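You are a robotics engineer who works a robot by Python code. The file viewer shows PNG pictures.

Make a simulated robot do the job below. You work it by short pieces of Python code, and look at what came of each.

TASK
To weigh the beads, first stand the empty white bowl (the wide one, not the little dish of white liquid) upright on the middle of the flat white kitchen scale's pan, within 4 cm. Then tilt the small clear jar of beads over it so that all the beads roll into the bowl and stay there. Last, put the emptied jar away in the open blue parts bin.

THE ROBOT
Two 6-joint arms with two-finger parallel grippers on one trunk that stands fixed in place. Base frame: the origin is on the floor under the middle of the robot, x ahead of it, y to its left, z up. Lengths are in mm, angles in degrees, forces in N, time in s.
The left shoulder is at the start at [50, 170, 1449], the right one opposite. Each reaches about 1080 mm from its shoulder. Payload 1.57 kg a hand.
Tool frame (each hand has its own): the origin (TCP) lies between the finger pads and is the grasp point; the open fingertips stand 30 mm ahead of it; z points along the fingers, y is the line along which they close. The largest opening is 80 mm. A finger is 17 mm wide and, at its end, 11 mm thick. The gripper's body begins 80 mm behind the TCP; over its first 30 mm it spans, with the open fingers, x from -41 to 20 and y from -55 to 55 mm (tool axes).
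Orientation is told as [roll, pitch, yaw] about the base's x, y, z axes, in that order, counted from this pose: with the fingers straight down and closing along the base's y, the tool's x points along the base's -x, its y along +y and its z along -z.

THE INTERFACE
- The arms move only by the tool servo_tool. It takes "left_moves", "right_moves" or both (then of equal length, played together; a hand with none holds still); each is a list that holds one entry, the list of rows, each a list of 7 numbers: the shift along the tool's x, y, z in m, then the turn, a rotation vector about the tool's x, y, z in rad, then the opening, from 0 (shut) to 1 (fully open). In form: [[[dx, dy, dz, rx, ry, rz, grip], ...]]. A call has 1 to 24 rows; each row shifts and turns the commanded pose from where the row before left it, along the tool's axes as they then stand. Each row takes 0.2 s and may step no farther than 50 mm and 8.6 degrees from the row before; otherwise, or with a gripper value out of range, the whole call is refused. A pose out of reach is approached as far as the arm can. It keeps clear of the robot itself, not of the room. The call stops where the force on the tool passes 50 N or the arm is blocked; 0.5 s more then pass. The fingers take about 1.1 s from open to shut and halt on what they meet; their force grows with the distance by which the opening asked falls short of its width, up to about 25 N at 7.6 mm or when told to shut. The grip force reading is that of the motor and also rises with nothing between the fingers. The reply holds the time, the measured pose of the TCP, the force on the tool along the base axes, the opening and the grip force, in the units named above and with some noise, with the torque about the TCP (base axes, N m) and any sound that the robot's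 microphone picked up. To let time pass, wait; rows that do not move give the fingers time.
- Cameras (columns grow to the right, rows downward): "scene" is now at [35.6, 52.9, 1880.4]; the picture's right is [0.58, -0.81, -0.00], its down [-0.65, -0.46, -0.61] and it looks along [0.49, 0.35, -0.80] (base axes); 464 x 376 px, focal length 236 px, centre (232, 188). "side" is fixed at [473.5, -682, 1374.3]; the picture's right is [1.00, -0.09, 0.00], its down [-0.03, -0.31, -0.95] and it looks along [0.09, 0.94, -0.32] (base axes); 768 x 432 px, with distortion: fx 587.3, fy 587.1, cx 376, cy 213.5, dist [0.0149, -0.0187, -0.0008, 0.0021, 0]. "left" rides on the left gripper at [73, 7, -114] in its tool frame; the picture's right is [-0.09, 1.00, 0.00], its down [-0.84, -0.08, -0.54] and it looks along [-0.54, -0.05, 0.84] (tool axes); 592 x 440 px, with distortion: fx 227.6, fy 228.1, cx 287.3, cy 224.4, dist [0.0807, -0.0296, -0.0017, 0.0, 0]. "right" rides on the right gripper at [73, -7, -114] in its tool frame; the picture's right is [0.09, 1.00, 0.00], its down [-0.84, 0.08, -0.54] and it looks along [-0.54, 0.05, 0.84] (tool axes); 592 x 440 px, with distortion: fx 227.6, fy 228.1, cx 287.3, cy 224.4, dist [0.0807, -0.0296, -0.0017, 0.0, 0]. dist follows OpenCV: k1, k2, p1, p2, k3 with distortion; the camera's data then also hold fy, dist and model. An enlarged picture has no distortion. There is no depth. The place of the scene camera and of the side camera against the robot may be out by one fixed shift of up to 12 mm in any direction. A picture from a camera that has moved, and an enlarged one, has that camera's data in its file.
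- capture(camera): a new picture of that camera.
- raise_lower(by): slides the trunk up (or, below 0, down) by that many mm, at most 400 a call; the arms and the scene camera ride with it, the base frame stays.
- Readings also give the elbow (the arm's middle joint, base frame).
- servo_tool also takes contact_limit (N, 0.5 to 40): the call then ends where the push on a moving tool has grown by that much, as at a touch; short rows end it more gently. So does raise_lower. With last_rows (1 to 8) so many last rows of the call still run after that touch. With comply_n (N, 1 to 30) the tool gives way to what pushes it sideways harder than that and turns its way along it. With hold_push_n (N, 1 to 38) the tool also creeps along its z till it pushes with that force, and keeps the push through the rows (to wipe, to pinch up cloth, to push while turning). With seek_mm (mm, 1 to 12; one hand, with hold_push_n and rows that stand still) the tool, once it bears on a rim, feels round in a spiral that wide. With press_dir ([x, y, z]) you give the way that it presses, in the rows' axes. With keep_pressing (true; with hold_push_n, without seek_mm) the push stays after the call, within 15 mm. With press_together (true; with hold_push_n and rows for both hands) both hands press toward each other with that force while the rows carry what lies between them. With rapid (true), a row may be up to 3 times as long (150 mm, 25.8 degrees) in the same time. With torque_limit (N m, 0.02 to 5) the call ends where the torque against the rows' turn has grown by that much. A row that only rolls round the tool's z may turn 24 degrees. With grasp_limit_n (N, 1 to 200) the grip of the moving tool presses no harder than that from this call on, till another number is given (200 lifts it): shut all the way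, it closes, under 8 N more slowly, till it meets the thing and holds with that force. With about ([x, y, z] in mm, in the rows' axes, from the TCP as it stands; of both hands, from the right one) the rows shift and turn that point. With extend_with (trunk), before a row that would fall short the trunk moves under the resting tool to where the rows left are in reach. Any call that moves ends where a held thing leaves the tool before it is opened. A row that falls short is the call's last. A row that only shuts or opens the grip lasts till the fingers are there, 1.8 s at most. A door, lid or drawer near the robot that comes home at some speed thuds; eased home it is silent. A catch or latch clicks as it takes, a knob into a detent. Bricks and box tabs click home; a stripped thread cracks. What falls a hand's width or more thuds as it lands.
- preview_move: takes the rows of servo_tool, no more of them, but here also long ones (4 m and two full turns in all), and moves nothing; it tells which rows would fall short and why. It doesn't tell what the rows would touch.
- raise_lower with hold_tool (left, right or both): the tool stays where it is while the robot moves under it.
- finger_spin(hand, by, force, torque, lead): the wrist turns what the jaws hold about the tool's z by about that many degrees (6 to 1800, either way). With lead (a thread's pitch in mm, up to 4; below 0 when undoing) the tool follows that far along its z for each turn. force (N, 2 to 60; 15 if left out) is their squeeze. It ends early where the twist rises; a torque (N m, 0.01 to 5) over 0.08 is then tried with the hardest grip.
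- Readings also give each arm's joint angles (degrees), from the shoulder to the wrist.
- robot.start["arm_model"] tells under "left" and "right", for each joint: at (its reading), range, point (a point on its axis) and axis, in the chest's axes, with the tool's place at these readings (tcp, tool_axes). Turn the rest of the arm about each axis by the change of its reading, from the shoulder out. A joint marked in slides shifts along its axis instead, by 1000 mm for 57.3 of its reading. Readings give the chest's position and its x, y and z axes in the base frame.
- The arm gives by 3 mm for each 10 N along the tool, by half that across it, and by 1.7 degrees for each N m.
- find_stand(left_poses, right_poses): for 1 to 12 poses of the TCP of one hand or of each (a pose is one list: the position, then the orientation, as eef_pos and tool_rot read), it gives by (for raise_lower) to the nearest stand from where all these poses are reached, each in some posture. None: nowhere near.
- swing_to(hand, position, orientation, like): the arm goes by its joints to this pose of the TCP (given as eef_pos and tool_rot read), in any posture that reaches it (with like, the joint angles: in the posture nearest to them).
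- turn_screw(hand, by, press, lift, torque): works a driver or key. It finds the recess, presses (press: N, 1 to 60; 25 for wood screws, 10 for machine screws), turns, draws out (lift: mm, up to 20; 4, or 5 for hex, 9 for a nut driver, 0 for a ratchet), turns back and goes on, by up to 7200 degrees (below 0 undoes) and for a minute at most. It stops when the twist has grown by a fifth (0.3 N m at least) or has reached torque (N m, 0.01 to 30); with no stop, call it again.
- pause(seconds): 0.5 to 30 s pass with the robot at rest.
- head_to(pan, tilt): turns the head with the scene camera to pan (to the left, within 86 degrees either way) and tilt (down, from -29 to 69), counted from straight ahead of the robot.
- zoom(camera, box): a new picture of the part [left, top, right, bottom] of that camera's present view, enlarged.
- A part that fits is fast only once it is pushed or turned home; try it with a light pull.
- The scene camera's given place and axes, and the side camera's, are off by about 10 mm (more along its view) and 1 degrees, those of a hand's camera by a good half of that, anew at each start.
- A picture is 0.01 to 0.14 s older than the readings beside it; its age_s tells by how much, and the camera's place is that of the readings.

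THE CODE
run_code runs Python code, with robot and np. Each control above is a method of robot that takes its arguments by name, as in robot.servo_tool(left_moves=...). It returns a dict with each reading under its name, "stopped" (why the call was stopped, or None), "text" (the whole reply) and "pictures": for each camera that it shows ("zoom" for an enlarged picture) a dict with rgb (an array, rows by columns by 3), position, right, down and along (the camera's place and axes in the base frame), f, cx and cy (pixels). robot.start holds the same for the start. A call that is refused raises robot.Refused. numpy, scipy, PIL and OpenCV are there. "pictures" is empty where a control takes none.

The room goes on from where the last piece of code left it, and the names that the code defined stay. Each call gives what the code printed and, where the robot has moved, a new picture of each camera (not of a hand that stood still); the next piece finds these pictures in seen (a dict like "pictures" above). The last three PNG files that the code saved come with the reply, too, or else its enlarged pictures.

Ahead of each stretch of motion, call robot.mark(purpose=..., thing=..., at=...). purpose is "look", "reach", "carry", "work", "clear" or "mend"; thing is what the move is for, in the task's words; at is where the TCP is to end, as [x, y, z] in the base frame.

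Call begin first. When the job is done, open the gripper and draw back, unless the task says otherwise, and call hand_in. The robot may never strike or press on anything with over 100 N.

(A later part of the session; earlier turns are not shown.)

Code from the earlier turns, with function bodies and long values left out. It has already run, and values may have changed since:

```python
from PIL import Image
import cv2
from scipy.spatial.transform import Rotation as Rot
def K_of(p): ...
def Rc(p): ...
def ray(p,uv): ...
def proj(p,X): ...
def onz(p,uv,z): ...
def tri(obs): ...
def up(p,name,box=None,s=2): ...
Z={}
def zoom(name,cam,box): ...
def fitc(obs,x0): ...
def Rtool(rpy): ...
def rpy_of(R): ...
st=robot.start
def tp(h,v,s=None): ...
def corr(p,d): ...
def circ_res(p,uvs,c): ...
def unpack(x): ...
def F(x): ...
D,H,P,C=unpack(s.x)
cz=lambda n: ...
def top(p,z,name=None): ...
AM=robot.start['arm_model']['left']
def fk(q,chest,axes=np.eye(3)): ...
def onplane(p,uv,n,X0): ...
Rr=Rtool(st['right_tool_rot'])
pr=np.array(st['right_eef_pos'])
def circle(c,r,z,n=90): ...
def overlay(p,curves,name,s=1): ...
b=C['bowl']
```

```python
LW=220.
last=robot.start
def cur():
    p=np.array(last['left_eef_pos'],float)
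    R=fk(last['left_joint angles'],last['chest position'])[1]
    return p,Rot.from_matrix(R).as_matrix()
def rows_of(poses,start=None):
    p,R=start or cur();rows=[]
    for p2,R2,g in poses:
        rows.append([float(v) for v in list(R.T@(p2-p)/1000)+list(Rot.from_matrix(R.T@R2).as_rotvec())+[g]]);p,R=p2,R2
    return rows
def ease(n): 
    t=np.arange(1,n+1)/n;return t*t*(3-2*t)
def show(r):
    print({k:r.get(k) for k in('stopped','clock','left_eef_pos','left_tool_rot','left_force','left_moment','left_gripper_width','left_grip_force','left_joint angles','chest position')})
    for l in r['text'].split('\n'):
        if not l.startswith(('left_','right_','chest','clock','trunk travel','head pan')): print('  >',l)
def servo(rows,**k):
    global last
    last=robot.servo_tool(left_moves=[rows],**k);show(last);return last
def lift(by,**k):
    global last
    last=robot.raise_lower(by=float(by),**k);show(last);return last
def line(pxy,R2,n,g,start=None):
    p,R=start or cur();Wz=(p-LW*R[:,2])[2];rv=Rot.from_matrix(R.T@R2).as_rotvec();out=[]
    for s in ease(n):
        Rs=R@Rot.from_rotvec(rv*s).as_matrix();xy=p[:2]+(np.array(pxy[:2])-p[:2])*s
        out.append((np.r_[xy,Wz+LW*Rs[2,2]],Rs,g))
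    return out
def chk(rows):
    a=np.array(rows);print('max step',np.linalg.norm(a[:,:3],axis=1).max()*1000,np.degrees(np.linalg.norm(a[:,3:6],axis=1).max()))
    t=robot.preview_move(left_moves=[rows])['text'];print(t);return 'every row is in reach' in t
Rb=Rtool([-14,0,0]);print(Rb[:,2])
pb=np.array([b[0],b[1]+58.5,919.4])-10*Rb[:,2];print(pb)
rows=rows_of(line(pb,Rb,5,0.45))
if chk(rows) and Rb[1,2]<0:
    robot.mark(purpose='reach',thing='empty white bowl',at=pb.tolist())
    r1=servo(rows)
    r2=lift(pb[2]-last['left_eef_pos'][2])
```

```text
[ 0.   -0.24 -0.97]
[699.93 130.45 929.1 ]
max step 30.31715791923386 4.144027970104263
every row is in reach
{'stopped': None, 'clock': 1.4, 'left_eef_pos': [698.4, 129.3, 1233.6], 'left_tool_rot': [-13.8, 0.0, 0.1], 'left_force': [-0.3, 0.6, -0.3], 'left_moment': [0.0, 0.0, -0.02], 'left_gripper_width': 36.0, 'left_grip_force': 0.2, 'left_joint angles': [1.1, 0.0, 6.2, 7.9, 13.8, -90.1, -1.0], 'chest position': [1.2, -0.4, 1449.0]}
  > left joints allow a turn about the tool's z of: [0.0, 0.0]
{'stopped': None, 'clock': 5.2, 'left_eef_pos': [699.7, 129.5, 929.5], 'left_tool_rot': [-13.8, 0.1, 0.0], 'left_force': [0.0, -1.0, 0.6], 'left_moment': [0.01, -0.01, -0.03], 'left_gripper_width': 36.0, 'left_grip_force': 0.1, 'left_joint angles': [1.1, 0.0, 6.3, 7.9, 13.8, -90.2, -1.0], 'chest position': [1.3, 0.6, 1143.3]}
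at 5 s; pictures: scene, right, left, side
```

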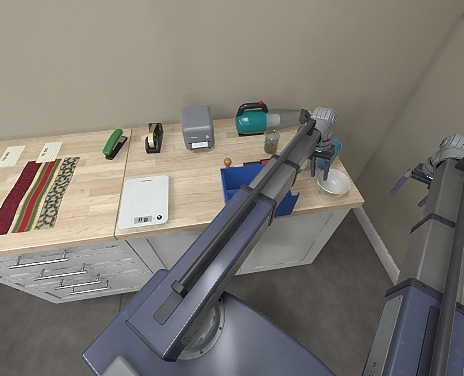

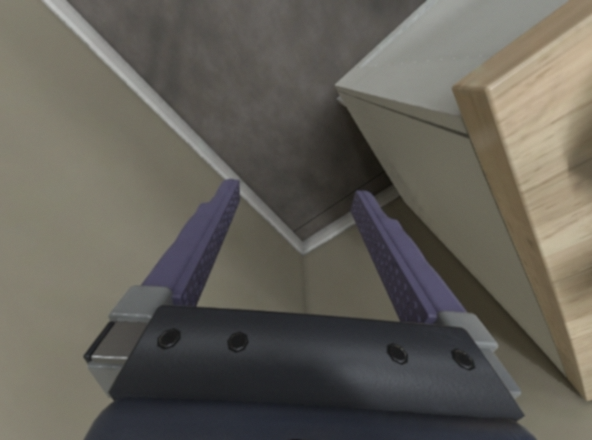

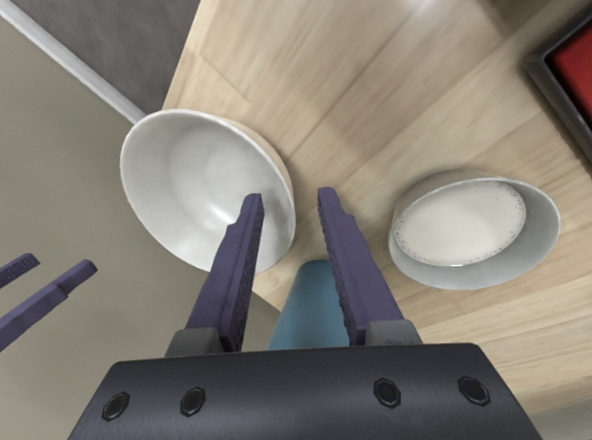

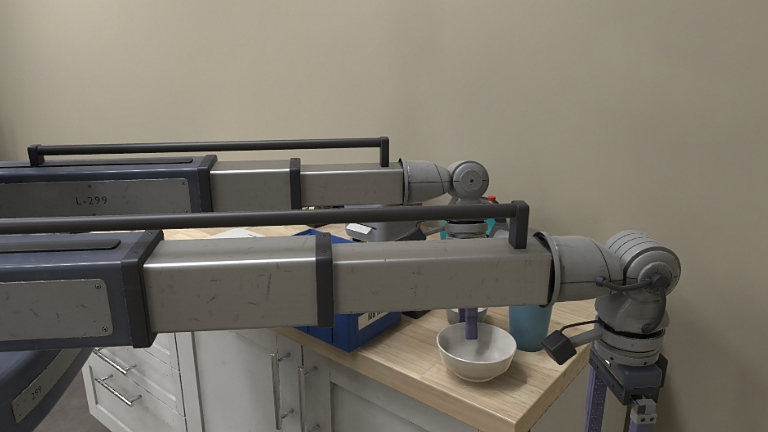

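```python
S1=dict(seen);st1=last
def corr_hand(p,s,h='left',D_=None):
    d=(D_ or D)[h];Rt=Rtool(s[h+'_tool_rot'])@Rtool(robot.start[h+'_tool_rot']).T
    return corr(p,np.r_[Rt@d[:3],Rt@d[3:]])
pl=corr_hand(S1['left'],st1)
overlay(pl,[circle(C[k],C[k][3],C[k][2]) for k in('bowl','dish')],'o.png',2)
ps=corr(S1['side'],D['side'])
print(onplane(ps,[(150,346),(250,327),(325,327),(400,308),(550,306),(590,300)],[0,1,0],[0,-205,0])-[0,0,1144])
print(onplane(ps,[(400,243),(250,238)],[0,1,0],[0,-135,0])-[0,0,1144])
print(list(r1['pictures']),list(r2['pictures']))
zoom('scene_bin1','scene',[205,110,360,235]);up(Z['scene_bin1'],'a.png')
zoom('scene_scale1','scene',[100,165,190,238]);up(Z['scene_scale1'],'b.png')
```

```text
[[ 311.59 -205.    -45.72]
 [ 403.25 -205.    -31.  ]
 [ 472.44 -205.    -34.73]
 [ 543.26 -205.    -18.39]
 [ 689.06 -205.    -23.4 ]
 [ 728.41 -205.    -18.86]]
[[ 552.34 -135.     19.78]
 [ 400.07 -135.     30.85]]
[] []
at 5 s; pictures: o.png, a.png, b.png
```

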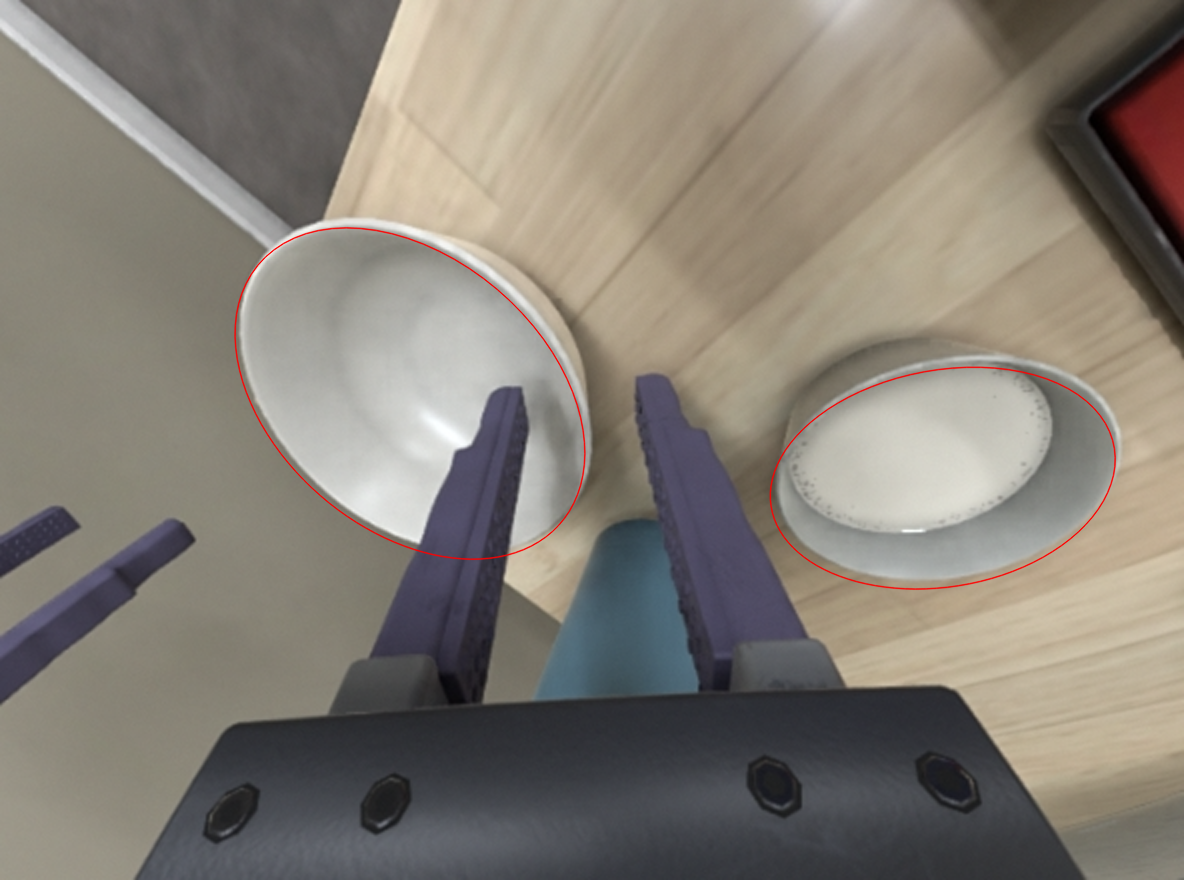

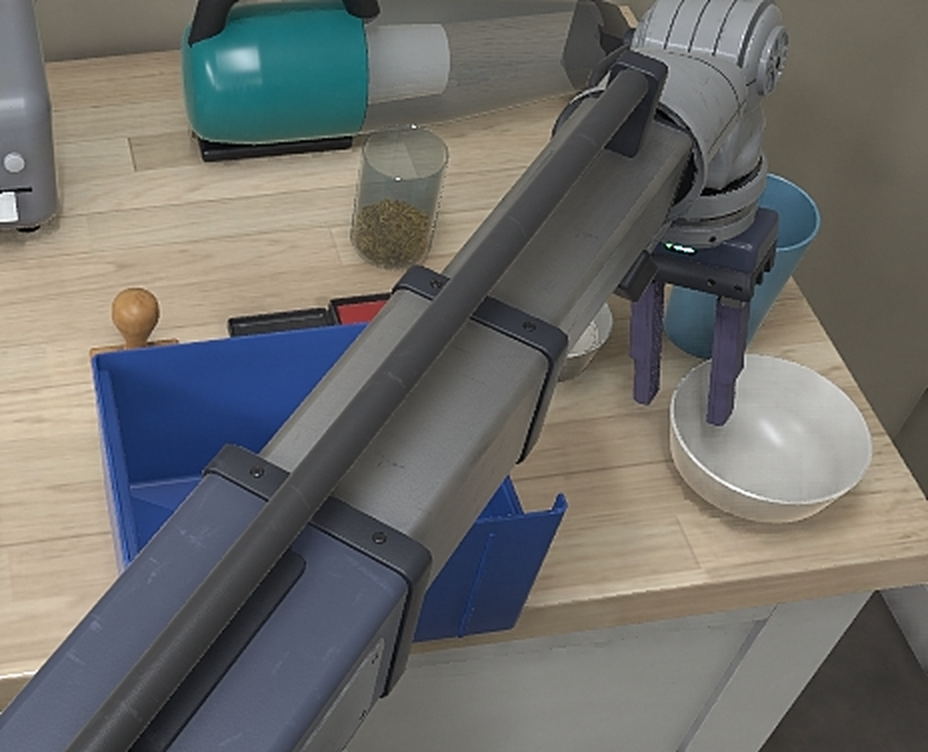

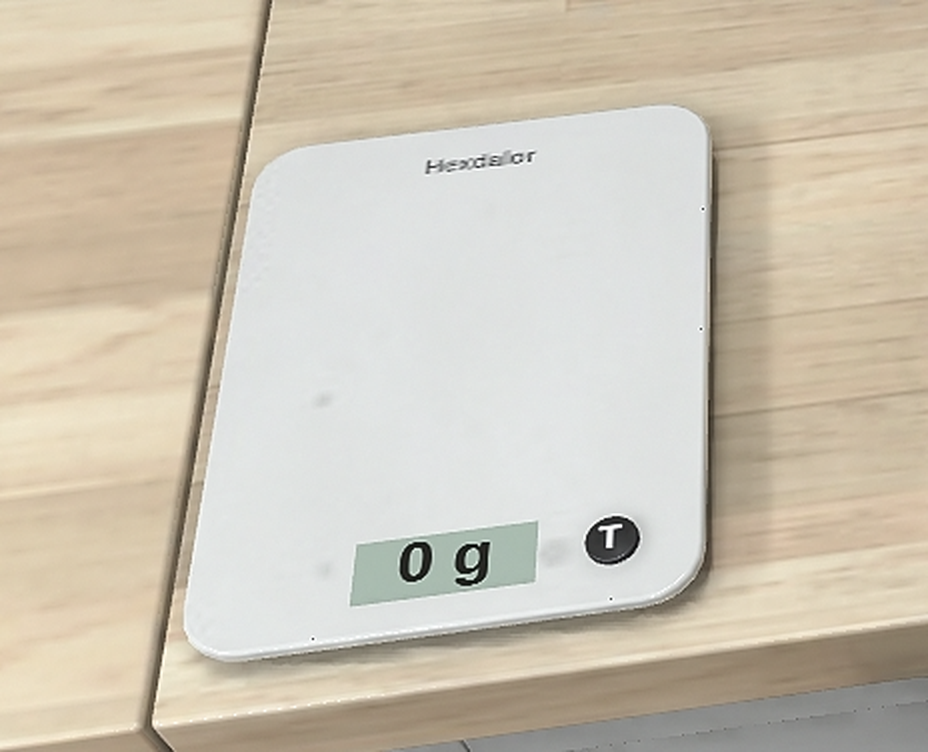

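```python
servo([[0,0,0,0,0,0,0]])
g_bowl=last
pg=robot.capture(camera='left')['pictures']['left'];up(pg,'a.png',s=1)
robot.mark(purpose='carry',thing='empty white bowl',at=[198,622,949])
lift(160)
```

```text
{'stopped': None, 'clock': 6.1, 'left_eef_pos': [697.9, 130.0, 930.8], 'left_tool_rot': [-13.9, 0.1, 0.0], 'left_force': [-1.2, 0.7, 1.9], 'left_moment': [-0.14, -0.03, -0.01], 'left_gripper_width': 2.0, 'left_grip_force': 24.7, 'left_joint angles': [1.1, 0.0, 6.3, 7.9, 13.9, -90.2, -1.1], 'chest position': [1.1, 0.6, 1143.7]}
  > left joints allow a turn about the tool's z of: [170.0, -170.0]
{'stopped': None, 'clock': 8.5, 'left_eef_pos': [700.4, 129.6, 1090.4], 'left_tool_rot': [-13.9, 0.1, 0.1], 'left_force': [-0.1, 0.1, -1.1], 'left_moment': [0.05, -0.03, 0.01], 'left_gripper_width': 2.0, 'left_grip_force': 24.4, 'left_joint angles': [1.0, 0.0, 6.3, 8.0, 13.9, -90.3, -0.9], 'chest position': [1.7, -0.3, 1304.7]}
at 9 s; pictures: scene, right, left, side, a.png
```

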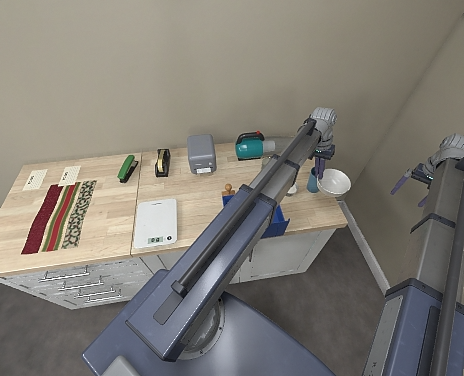

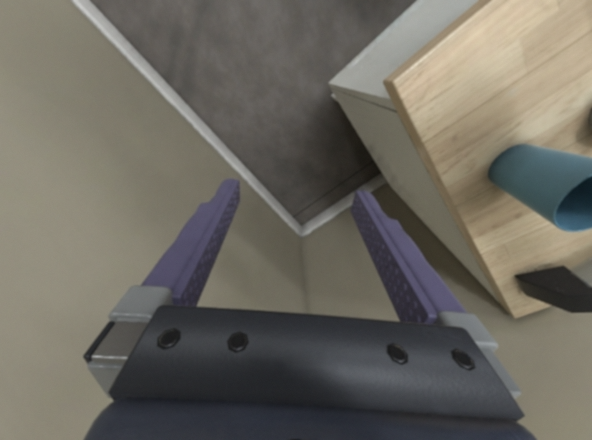

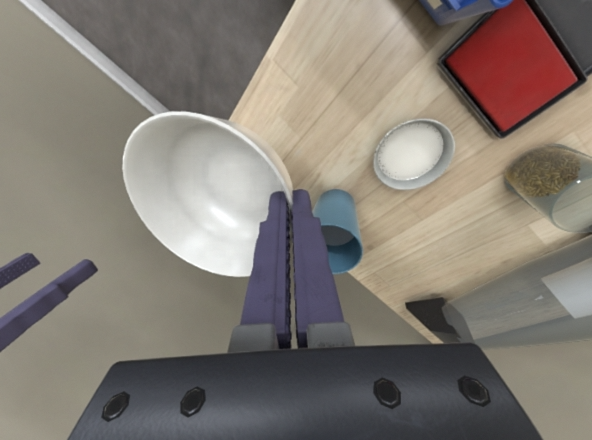

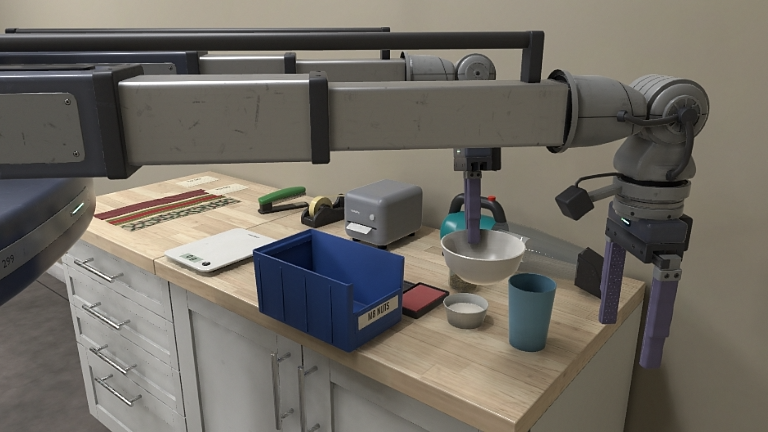

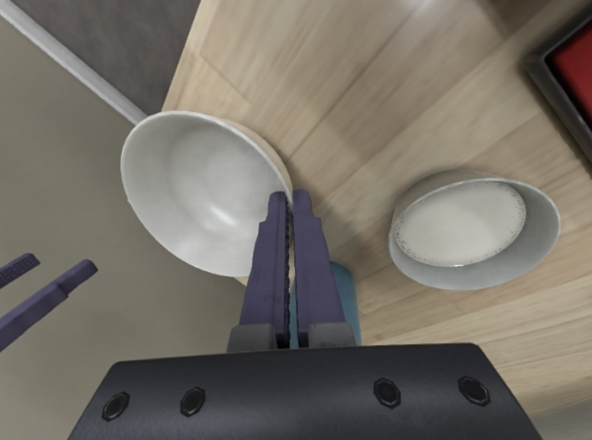

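```python
S2=dict(seen);st2=last
sc=onz(cz('scene_scale1'),np.array([(255,153),(712,98),(706,596),(177,664)])/2,886.5);print(sc,sc.mean(0))
tb=np.array([252.5,595.6])
Rs_=Rtool([-15.2,0,62])
off=Rot.from_euler('z',62,degrees=True).apply([-2,-60,0])[:2]
pt=tb-off;print(pt)
rows=rows_of(line(pt,Rs_,22,0))
if chk(rows):
    robot.mark(purpose='carry',thing='empty white bowl',at=[float(pt[0]),float(pt[1]),949.])
    servo(rows)
    S3={c:robot.capture(camera=c)['pictures'][c] for c in('left','scene')};st3=last
    zoom('scene_bin3','scene',[205,120,330,250])
    lift(962-last['left_eef_pos'][2])
    up(S3['left'],'a.png',s=1);up(Z['scene_bin3'],'b.png')
```

```text
[[257.08 720.95 886.5 ]
 [377.24 603.39 886.5 ]
 [223.19 449.05 886.5 ]
 [105.99 567.1  886.5 ]] [240.87 585.12 886.5 ]
[200.46 625.53]
max step 47.881016508628015 4.212785742185251
left hand would fall short: row 16 (row 16: the arm can't take that pose from this posture; short by 11.0 mm and 1.0 degrees; another posture of the arm reaches the last pose; with extend_with the robot looks for a place from which the rows are in reach)
at 9 s; pictures: scene, side
```

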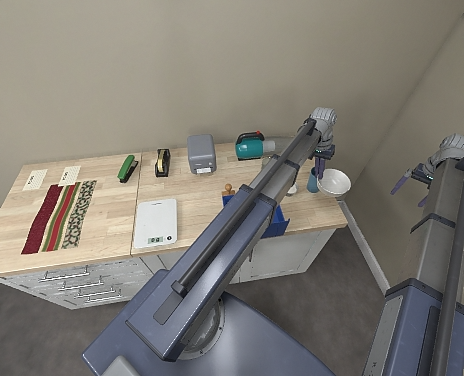

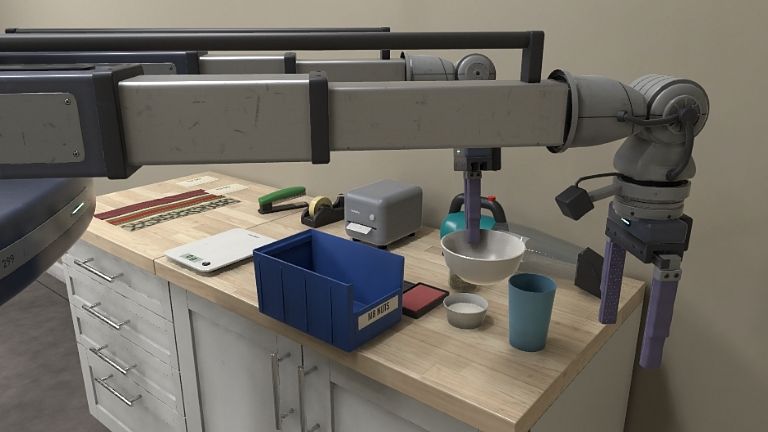

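```python
SH=np.array([50.2,169.8])
def polar(p,R):
    W=p-LW*R[:,2];d=W[:2]-SH;return np.hypot(*d),np.degrees(np.arctan2(d[1],d[0])),W[2]
for p,R,g in line(pt,Rs_,22,0)[10:]: print(np.array(polar(p,R)))
p,R=cur()
for x in (480,470,460,450,440):
    L=line([x,130],R,12,0);print(x,polar(*L[-1][:2]),robot.preview_move(left_moves=[rows_of(L)])['text'])
def arc(pxy,R2,n,g,bulge,start=None):
    L=line(pxy,R2,n,g,start);out=[]
    for s,(p,R,g_) in zip(ease(n),L):
        d=p[:2]-SH;d/=np.linalg.norm(d);out.append((p+np.r_[d*bulge*4*s*(1-s),0],R,g_))
    return out
for bu in (20,40,60): chk(rows_of(arc(pt,Rs_,23,0,bu)))
```

```text
[ 450.25   34.47 1303.95]
[ 439.81   40.66 1303.95]
[ 434.68   46.93 1303.95]
[ 434.66   53.02 1303.95]
[ 439.07   58.7  1303.95]
[ 446.83   63.8  1303.95]
[ 456.68   68.18 1303.95]
[ 467.24   71.81 1303.95]
[ 477.23   74.64 1303.95]
[ 485.47   76.69 1303.95]
[ 490.96   77.95 1303.95]
[ 492.93   78.37 1303.95]
480 (np.float64(430.03559192470095), np.float64(1.7405189547810112), np.float64(1303.9548133170729)) every row is in reach
470 (np.float64(420.04031543344433), np.float64(1.7819495356123256), np.float64(1303.9548133170729)) every row is in reach
460 (np.float64(410.04526927746275), np.float64(1.8253999198541686), np.float64(1303.9548133170729)) every row is in reach
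450 (np.float64(400.05047072116594), np.float64(1.8710214466803685), np.float64(1303.9548133170729)) left hand would fall short: row 11, 12 (row 11: joint 2, 3 at its end (1 is at the shoulder); short by 4.0 mm and 0.0 degrees; no clear posture reaches the last pose from here; with extend_with the robot looks for a place from which the rows are in reach)
440 (np.float64(390.0559387980472), np.float64(1.9189809560721185), np.float64(1303.9548133170729)) left hand would fall short: row 11, 12 (row 11: joint 2, 3 at its end (1 is at the shoulder); short by 14.0 mm and 0.0 degrees; no clear posture reaches the last pose from here; with extend_with the robot looks for a place from which the rows are in reach)
max step 47.73676194821186 4.0382065368546565
left hand would fall short: row 16 (row 16: the arm can't take that pose from this posture; short by 11.0 mm and 1.0 degrees; another posture of the arm reaches the last pose; with extend_with the robot looks for a place from which the rows are in reach)
max step 49.71163260002559 4.0382065368546565
left hand would fall short: row 16 (row 16: the arm can't take that pose from this posture; short by 11.0 mm and 1.0 degrees; another posture of the arm reaches the last pose; with extend_with the robot looks for a place from which the rows are in reach)
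max step 51.79422180637941 4.0382065368546565
every row is in reach
at 9 s; pictures: scene, side
```

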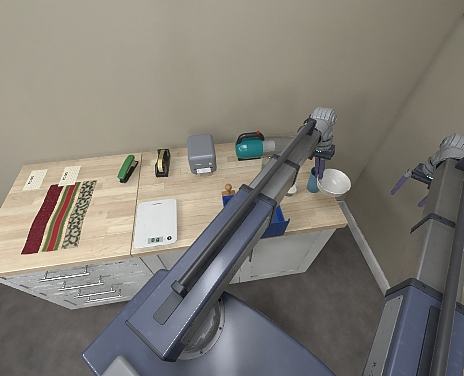

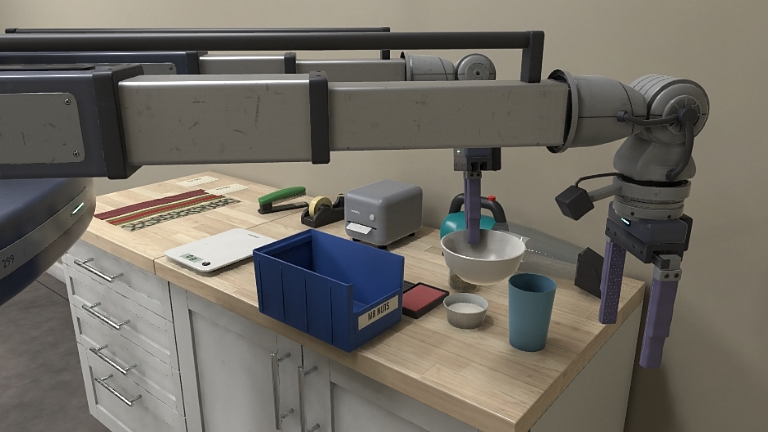

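```python
def polar_path(r2,b2,n,g=0):
    p,R=cur();r0,b0,Wz=polar(p,R);out=[]
    for s in np.arange(1,n+1)/n:
        r=r0+(r2-r0)*s;bb=b0+(b2-b0)*s;Rs=Rot.from_euler('z',bb-b0,degrees=True).as_matrix()@R
        W=np.r_[SH+r*np.array([np.cos(np.radians(bb)),np.sin(np.radians(bb))]),Wz];out.append((W+LW*Rs[:,2],Rs,g))
    return out
for bb in (50,56,58,59,60,61,62,63,64,65,66,68,72,80,90,100,105):
    print(bb,robot.preview_move(left_moves=[rows_of(polar_path(480,bb,20))])['text'][:150])
```

```text
50 every row is in reach
56 every row is in reach
58 every row is in reach
59 every row is in reach
60 every row is in reach
61 every row is in reach
62 every row is in reach
63 every row is in reach
64 every row is in reach
65 every row is in reach
66 every row is in reach
68 every row is in reach
72 every row is in reach
80 every row is in reach
90 left hand would fall short: row 15 (row 15: the arm can't take that pose from this posture; short by 11.0 mm and 1.0 degrees; another posture of the a
100 left hand would fall short: row 17, 18 (row 17: the arm can't take that pose from this posture; short by 11.0 mm and 1.0 degrees; another posture of t
105 left hand would fall short: row 14 (row 14: the arm can't take that pose from this posture; short by 25.0 mm and 3.0 degrees; another posture of the a
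at 9 s; pictures: scene, side
```

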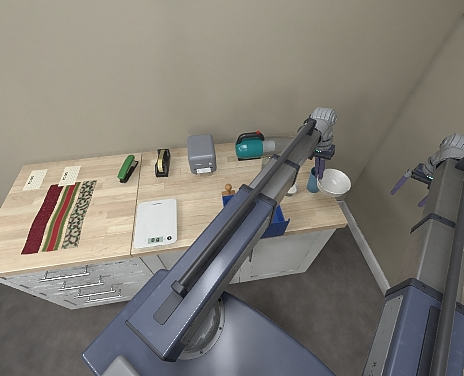

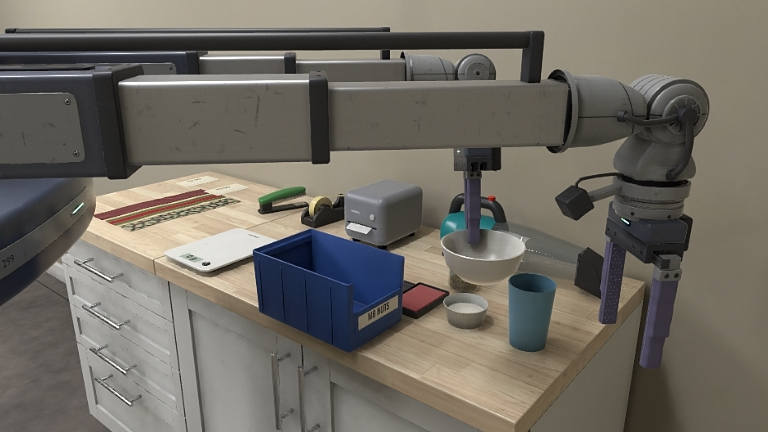

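```python
def ease(n,a=0.25):
    t=(np.arange(n)+.5)/n;v=np.minimum(1,np.minimum(t,1-t)/a);return np.cumsum(v)/v.sum()
tb=np.array([250.,594.]);pt=tb-off
ok=False
for bu in (50,60,40,70,30):
    rows=rows_of(arc(pt,Rs_,24,0,bu))
    if chk(rows): ok=True;break
if ok:
    robot.mark(purpose='carry',thing='empty white bowl',at=[float(pt[0]),float(pt[1]),949.])
    servo(rows)
    S3={c:robot.capture(camera=c)['pictures'][c] for c in('left','scene')};st3=last
    zoom('scene_bin3','scene',[205,120,330,250])
    if np.linalg.norm(np.array(last['left_eef_pos'][:2])-pt)<6: lift(962-last['left_eef_pos'][2])
    up(S3['left'],'a.png',s=1);up(Z['scene_bin3'],'b.png')
```

```text
max step 43.722388828157285 3.442122665959838
every row is in reach
{'stopped': None, 'clock': 13.1, 'left_eef_pos': [318.1, 549.6, 1090.7], 'left_tool_rot': [-15.1, 0.0, 49.1], 'left_force': [0.1, -0.4, -0.9], 'left_moment': [0.0, -0.01, 0.01], 'left_gripper_width': 2.0, 'left_grip_force': 24.6, 'left_joint angles': [61.6, 0.0, 1.3, 2.8, 14.7, -93.2, -12.2], 'chest position': [-0.1, 0.0, 1303.7]}
  > left hand out of reach, approached as far as the arm can: row 18 (row 18: the arm can't take that pose from this posture; short by 31.0 mm and 3.0 degrees)
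  > left joints allow a turn about the tool's z of: [160.0, -180.0]
at 13 s; pictures: scene, left, side, a.png, b.png
```

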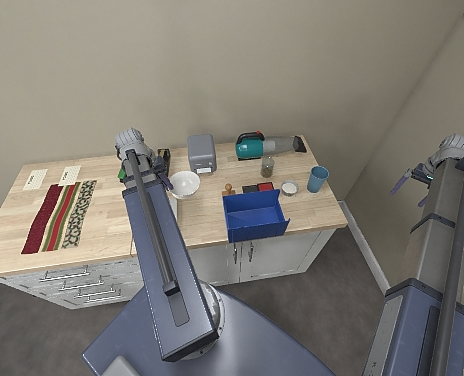

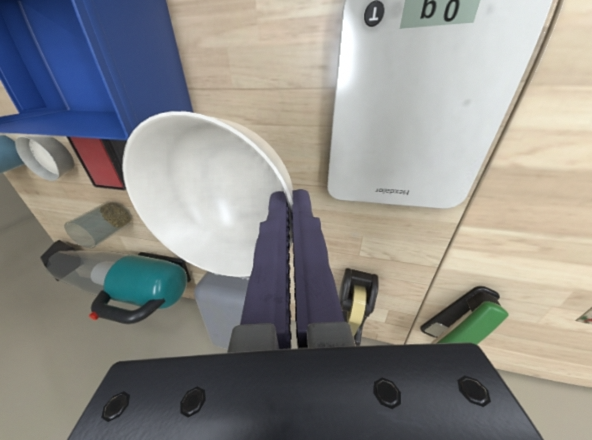

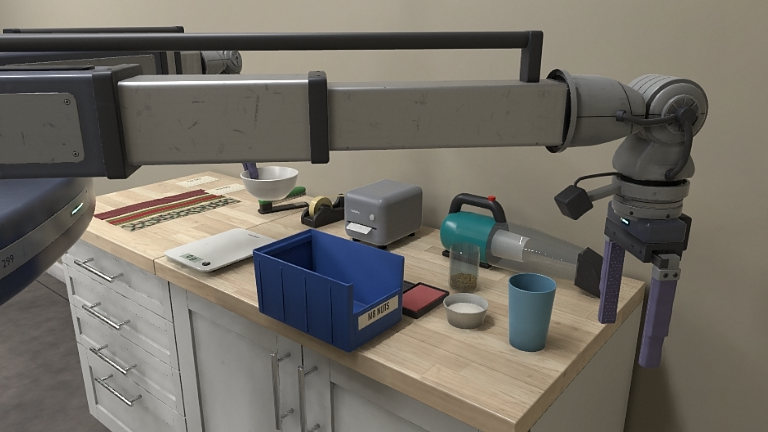

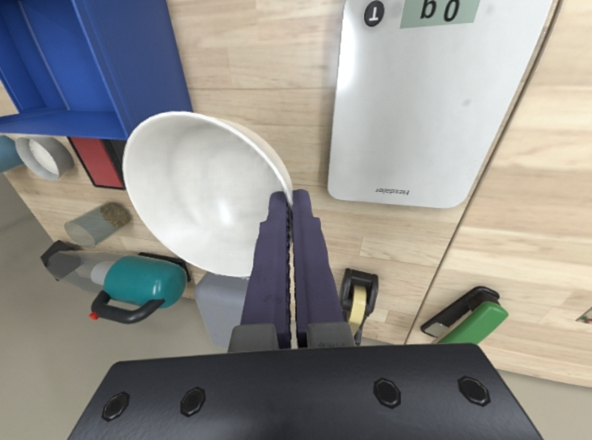

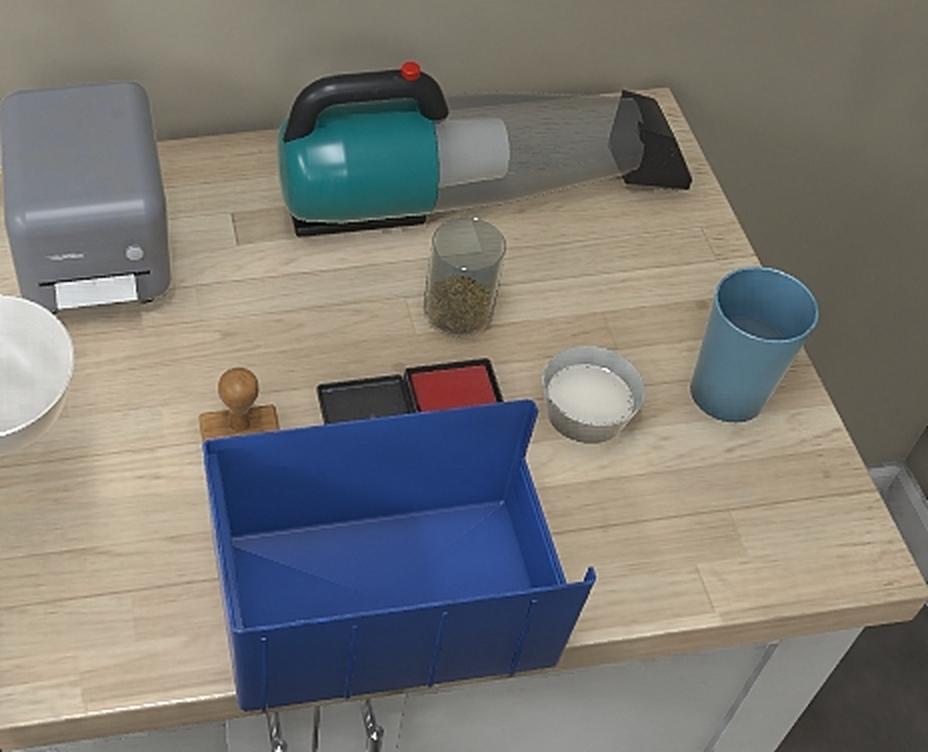

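```python
print(polar(*cur()))
import re
def pv(L,start=None):
    t=robot.preview_move(left_moves=[rows_of(L,start)])['text']
    return t.replace("the arm can't take that pose from this posture","X").replace("left hand would fall short:","SHORT").replace("; with extend_with the robot looks for a place from which the rows are in reach","")
for bb in (62,62.5,63,64,65,66,67,68,70,74,80,90):
    print(bb,'1 row:',pv(polar_path(480,bb,1)),'| 10 rows:',pv(polar_path(480,bb,10)))
for n in (4,6,8,12,24): print(n,pv(polar_path(480,80,n)),'|',pv(polar_path(480,100,n)))
```

```text
(np.float64(473.70085982914895), np.float64(61.70790769190649), np.float64(1303.128138776063))
62 1 row: every row is in reach | 10 rows: every row is in reach
62.5 1 row: every row is in reach | 10 rows: every row is in reach
63 1 row: every row is in reach | 10 rows: every row is in reach
64 1 row: every row is in reach | 10 rows: SHORT row 2 (row 2: X; short by 3.0 mm and 0.0 degrees; no clear posture reaches the last pose from here)
65 1 row: every row is in reach | 10 rows: SHORT row 2 (row 2: X; short by 3.0 mm and 0.0 degrees; no clear posture reaches the last pose from here)
66 1 row: every row is in reach | 10 rows: SHORT row 2 (row 2: X; short by 4.0 mm and 0.0 degrees; no clear posture reaches the last pose from here)
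67 1 row: every row is in reach | 10 rows: SHORT row 2 (row 2: X; short by 5.0 mm and 1.0 degrees; no clear posture reaches the last pose from here)
68 1 row: SHORT row 1 (row 1: X; short by 26.0 mm and 3.0 degrees; no clear posture reaches the last pose from here) | 10 rows: SHORT row 2 (row 2: X; short by 5.0 mm and 1.0 degrees; no clear posture reaches the last pose from here)
70 1 row: SHORT row 1 (row 1: X; short by 34.0 mm and 4.0 degrees; no clear posture reaches the last pose from here) | 10 rows: SHORT row 2 (row 2: X; short by 7.0 mm and 1.0 degrees; no clear posture reaches the last pose from here)
74 1 row: SHORT row 1 (row 1: X; short by 67.0 mm and 8.0 degrees; no clear posture reaches the last pose from here) | 10 rows: SHORT row 2 (row 2: X; short by 10.0 mm and 1.0 degrees; no clear posture reaches the last pose from here)
80 1 row: SHORT row 1 (row 1: X; short by 112.0 mm and 14.0 degrees; no clear posture reaches the last pose from here) | 10 rows: SHORT row 2 (row 2: X; short by 15.0 mm and 2.0 degrees; no clear posture reaches the last pose from here)
90 1 row: SHORT row 1 (row 1: X; short by 195.0 mm and 24.0 degrees; no clear posture reaches the last pose from here) | 10 rows: SHORT row 2 (row 2: X; short by 23.0 mm and 3.0 degrees; no clear posture reaches the last pose from here)
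4 SHORT row 2 (row 2: X; short by 37.0 mm and 5.0 degrees; no clear posture reaches the last pose from here) | SHORT row 1, 2, 3, 4 (row 1: X; short by 38.0 mm and 5.0 degrees; no clear posture reaches the last pose from here)
6 SHORT row 2 (row 2: X; short by 24.0 mm and 3.0 degrees; no clear posture reaches the last pose from here) | SHORT row 1, 2, 3, 4, 5, 6 (row 1: X; short by 25.0 mm and 3.0 degrees; no clear posture reaches the last pose from here)
8 SHORT row 2 (row 2: X; short by 18.0 mm and 2.0 degrees; no clear posture reaches the last pose from here) | SHORT row 1 (row 1: X; short by 10.0 mm and 1.0 degrees; no clear posture reaches the last pose from here)
12 SHORT row 2 (row 2: X; short by 12.0 mm and 2.0 degrees; no clear posture reaches the last pose from here) | SHORT row 2 (row 2: X; short by 25.0 mm and 3.0 degrees; no clear posture reaches the last pose from here)
24 SHORT row 2 (row 2: X; short by 6.0 mm and 1.0 degrees; no clear posture reaches the last pose from here) | SHORT row 2 (row 2: X; short by 7.0 mm and 1.0 degrees; no clear posture reaches the last pose from here)
at 13 s; pictures: scene, side
```

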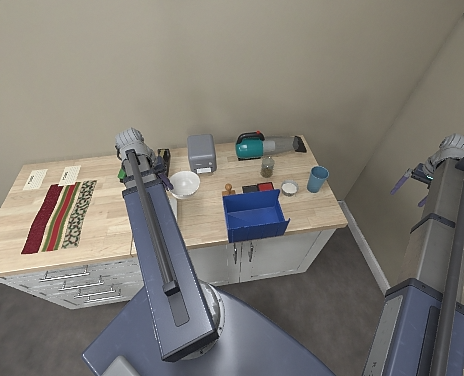

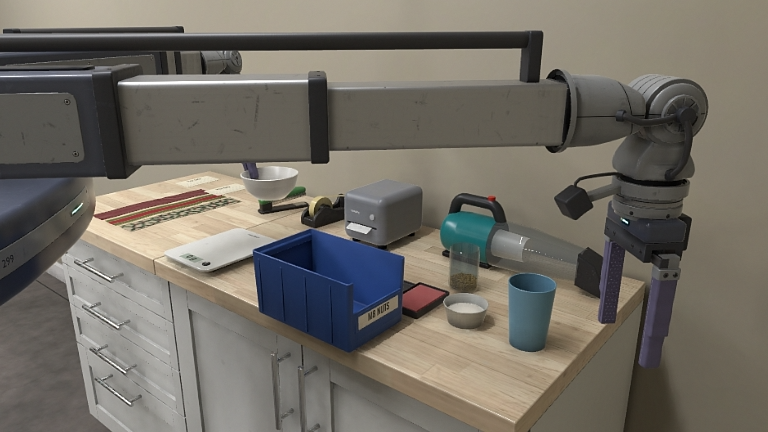

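```python
print('back',pv(polar_path(480,40,10)))
print('out',pv(polar_path(560,61.7,10)))
print('in',pv(polar_path(420,61.7,10)))
p,R=cur()
for k in (1,2,3):
    print(k,'hold rows first',pv([(p,R,0)]*k+polar_path(480,80,10)))
print('out+left',pv(polar_path(600,80,10)))
for n in (5,6,7,8,10,12):
    print(n,'line',pv(line(pt,Rs_,n,0)))
for dz in (-1,-.5,.5,1,1.5):
    print('dz',dz,pv([(a+[0,0,dz],b_,g) for a,b_,g in polar_path(480,80,10)]))
print(robot.find_stand(left_poses=[[float(pt[0]),float(pt[1]),1091.,-15.2,0,62]])['text'])
print(last['text'])
```

```text
back SHORT row 2 (row 2: X; short by 10.0 mm and 1.0 degrees; no clear posture reaches the last pose from here)
out SHORT row 2 (row 2: X; short by 9.0 mm and 0.0 degrees; no clear posture reaches the last pose from here)
in SHORT row 2 (row 2: X; short by 6.0 mm and 0.0 degrees; no clear posture reaches the last pose from here)
1 hold rows first SHORT row 4 (row 4: X; short by 15.0 mm and 2.0 degrees; no clear posture reaches the last pose from here)
2 hold rows first SHORT row 6 (row 6: X; short by 8.0 mm and 1.0 degrees; no clear posture reaches the last pose from here)
3 hold rows first SHORT row 7 (row 7: X; short by 15.0 mm and 2.0 degrees; no clear posture reaches the last pose from here)
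out+left SHORT row 2 (row 2: X; short by 11.0 mm and 1.0 degrees; no clear posture reaches the last pose from here)
5 line SHORT row 2 (row 2: X; short by 24.0 mm and 2.0 degrees; no clear posture reaches the last pose from here)
6 line SHORT row 2 (row 2: X; short by 20.0 mm and 2.0 degrees; no clear posture reaches the last pose from here)
7 line SHORT row 2 (row 2: X; short by 11.0 mm and 1.0 degrees; no clear posture reaches the last pose from here)
8 line SHORT row 2 (row 2: X; short by 9.0 mm and 1.0 degrees; no clear posture reaches the last pose from here)
10 line SHORT row 2 (row 2: X; short by 11.0 mm and 1.0 degrees; no clear posture reaches the last pose from here)
12 line SHORT row 2 (row 2: X; short by 8.0 mm and 1.0 degrees; no clear posture reaches the last pose from here)
dz -1 SHORT row 8 (row 8: X; short by 8.0 mm and 1.0 degrees; no clear posture reaches the last pose from here)
dz -0.5 SHORT row 4 (row 4: X; short by 15.0 mm and 2.0 degrees; no clear posture reaches the last pose from here)
dz 0.5 SHORT row 1 (row 1: X; short by 8.0 mm and 1.0 degrees; no clear posture reaches the last pose from here)
dz 1 SHORT row 1 (row 1: X; short by 8.0 mm and 1.0 degrees; no clear posture reaches the last pose from here)
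dz 1.5 SHORT row 1 (row 1: X; short by 8.0 mm and 1.0 degrees; no clear posture reaches the last pose from here)
by: 0.0
clock: 13.1
left_eef_pos: [318.1, 549.6, 1090.7]
left_tool_rot: [-15.1, 0.0, 49.1]
left_force: [0.1, -0.4, -0.9]
left_moment: [0.0, -0.01, 0.01]
left_gripper_width: 2.0
left_grip_force: 24.6
left_joint angles: [61.6, 0.0, 1.3, 2.8, 14.7, -93.2, -12.2]
left_elbow: [225.5, 496.3, 1303.5]
left hand out of reach, approached as far as the arm can: row 18 (row 18: the arm can't take that pose from this posture; short by 31.0 mm and 3.0 degrees)
right_eef_pos: [792.5, -168.3, 1083.8]
right_tool_rot: [0.1, 0.2, 0.0]
right_force: [0.2, 0.5, 0.2]
right_moment: [0.0, 0.01, -0.01]
right_gripper_width: 79.8
right_grip_force: 0.0
right_joint angles: [0.0, 0.0, 8.5, 11.1, 0.0, -90.1, 0.0]
right_elbow: [693.4, -168.0, 1303.1]
left joints allow a turn about the tool's z of: [160.0, -180.0]
trunk travel left (down, up): [-810.0, 160.0]
chest position: [-0.1, 0.0, 1303.7]
chest axes: [[1.0, 0.0001, -0.0003], [-0.0001, 1.0, -0.0006], [0.0003, 0.0006, 1.0]]
head pan, tilt: [35.7, 52.7]
at 13 s; pictures: scene, side
```

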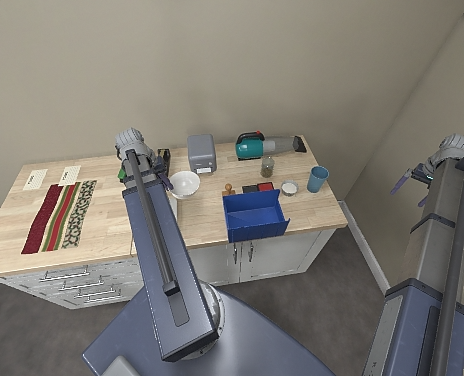

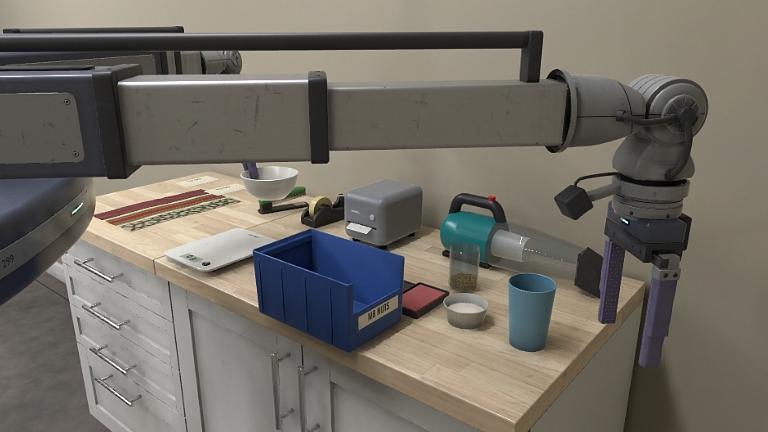

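```python
for dz in np.arange(-4,0.1,0.25):
    print('dz',dz,pv([(a+[0,0,dz],b_,g) for a,b_,g in polar_path(480,80,24)])[:70],'|',pv([(a+[0,0,dz],b_,g) for a,b_,g in polar_path(600,61.7,24)])[:70])
```

```text
dz -4.0 every row is in reach | every row is in reach
dz -3.75 every row is in reach | every row is in reach
dz -3.5 every row is in reach | every row is in reach
dz -3.25 every row is in reach | every row is in reach
dz -3.0 every row is in reach | every row is in reach
dz -2.75 every row is in reach | every row is in reach
dz -2.5 every row is in reach | every row is in reach
dz -2.25 every row is in reach | every row is in reach
dz -2.0 SHORT row 16 (row 16: X; short by 7.0 mm and 1.0 degrees; another post | SHORT row 16 (row 16: X; short by 6.0 mm and 0.0 degrees; no clear pos
dz -1.75 SHORT row 16 (row 16: X; short by 7.0 mm and 1.0 degrees; no clear pos | SHORT row 14 (row 14: X; short by 6.0 mm and 0.0 degrees; no clear pos
dz -1.5 SHORT row 14 (row 14: X; short by 6.0 mm and 1.0 degrees; no clear pos | SHORT row 14 (row 14: X; short by 6.0 mm and 0.0 degrees; no clear pos
dz -1.25 SHORT row 13 (row 13: X; short by 7.0 mm and 1.0 degrees; no clear pos | SHORT row 12 (row 12: X; short by 6.0 mm and 0.0 degrees; no clear pos
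dz -1.0 SHORT row 12 (row 12: X; short by 7.0 mm and 1.0 degrees; no clear pos | SHORT row 10 (row 10: X; short by 5.0 mm and 0.0 degrees; no clear pos
dz -0.75 SHORT row 8 (row 8: X; short by 6.0 mm and 1.0 degrees; no clear postu | SHORT row 7 (row 7: X; short by 6.0 mm and 0.0 degrees; no clear postu
dz -0.5 SHORT row 7 (row 7: X; short by 7.0 mm and 1.0 degrees; no clear postu | SHORT row 4 (row 4: X; short by 5.0 mm and 0.0 degrees; no clear postu
dz -0.25 SHORT row 4 (row 4: X; short by 6.0 mm and 1.0 degrees; no clear postu | SHORT row 3 (row 3: X; short by 6.0 mm and 0.0 degrees; no clear postu
dz 0.0 SHORT row 2 (row 2: X; short by 6.0 mm and 1.0 degrees; no clear postu | SHORT row 2 (row 2: X; short by 6.0 mm and 0.0 degrees; no clear postu
at 13 s; pictures: scene, side
```

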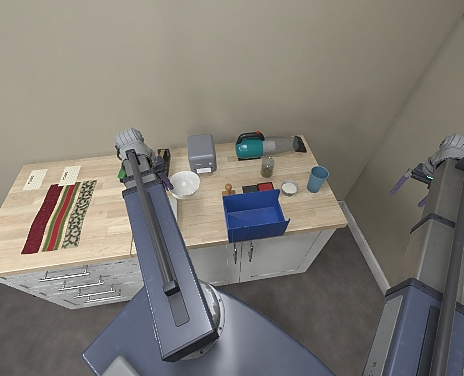

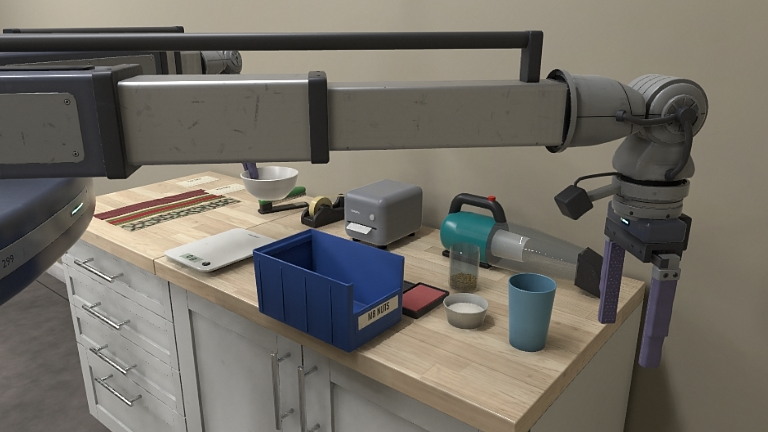

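```python
def okL(L): return 'every row' in robot.preview_move(left_moves=[rows_of(L)])['text']
def window(L,lo=-9,hi=9,stp=.5,ramp=False):
    good=[]
    for dz in np.arange(lo,hi+.01,stp):
        w=np.linspace(1/len(L),1,len(L)) if ramp else np.ones(len(L))
        if okL([(a+[0,0,dz*k],b_,g) for k,(a,b_,g) in zip(w,L)]): good.append(float(dz))
    return good
import time;t=time.time()
print(window(polar_path(480,64,24)));print(time.time()-t)
print(window(polar_path(480,64,1)))
print(window(polar_path(480,80,24)))
print(window(polar_path(800,61.7,24)))
print(window(polar_path(480,20,24)))
```

```text
[-5.0, -4.5, -4.0, -3.5, -3.0, -2.5, -2.0, -1.5, -1.0, -0.5, 0.0]
10.6676504611969
[-4.5, -4.0, -3.5, -3.0, -2.5, -2.0, -1.5, -1.0, -0.5, 0.0]
[-4.5, -4.0, -3.5, -3.0, -2.5]
[-4.5, -4.0, -3.5]
[-4.5, -4.0, -3.5, -3.0, -2.5, -2.0]
at 13 s; pictures: scene, side
```

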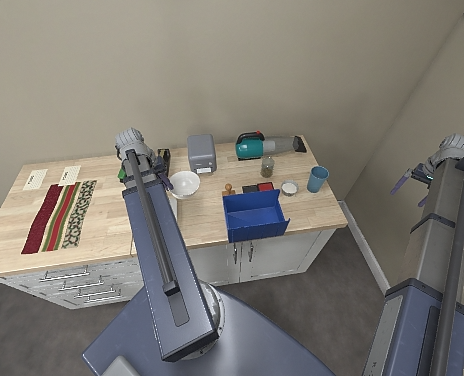

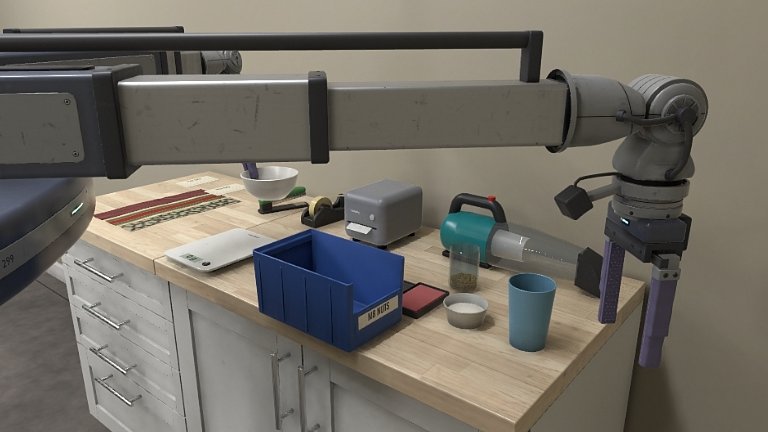

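```python
def shorts(L):
    t=robot.preview_move(left_moves=[rows_of(L)])['text']
    m=re.search(r'short: row ([\d, ]+)',t);return [int(v) for v in m.group(1).split(',')] if m else []
for name,L in (('left',polar_path(480,80,24)),('out',polar_path(700,61.7,24)),('back',polar_path(480,20,24))):
    for k in (1,8,16,24):
        g=[]
        for dz in np.arange(-9,2.1,.5):
            LL=[(a+[0,0,-3.5],b_,g_) for a,b_,g_ in L[:k-1]]+[(L[k-1][0]+[0,0,dz],L[k-1][1],0)]
            if not shorts(LL): g.append(float(dz))
        print(name,k,g)
```

```text
left 1 [-4.5, -4.0, -3.5, -3.0, -2.5, -2.0, -1.5, -1.0, -0.5, 0.0]
left 8 [-6.0, -5.5, -5.0, -4.5, -4.0, -3.5, -3.0, -2.5, -2.0, -1.5, -1.0]
left 16 [-7.0, -6.5, -6.0, -5.5, -5.0, -4.5, -4.0, -3.5, -3.0, -2.5]
left 24 [-6.5, -6.0, -5.5, -5.0, -4.5, -4.0, -3.5, -3.0, -2.5, -2.0, -1.5]
out 1 [-4.5, -4.0, -3.5, -3.0, -2.5, -2.0, -1.5, -1.0, -0.5, 0.0]
out 8 [-5.5, -5.0, -4.5, -4.0, -3.5, -3.0, -2.5, -2.0, -1.5, -1.0]
out 16 [-7.0, -6.5, -6.0, -5.5, -5.0, -4.5, -4.0, -3.5, -3.0, -2.5, -2.0]
out 24 [-6.0, -5.5, -5.0, -4.5, -4.0, -3.5, -3.0, -2.5, -2.0, -1.5]
back 1 [-4.5, -4.0, -3.5, -3.0, -2.5, -2.0, -1.5, -1.0, -0.5, 0.0]
back 8 [-5.5, -5.0, -4.5, -4.0, -3.5, -3.0, -2.5, -2.0, -1.5, -1.0]
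back 16 [-6.5, -6.0, -5.5, -5.0, -4.5, -4.0, -3.5, -3.0, -2.5, -2.0]
back 24 [-5.5, -5.0, -4.5, -4.0, -3.5, -3.0, -2.5, -2.0, -1.5, -1.0]
at 13 s; pictures: scene, side
```

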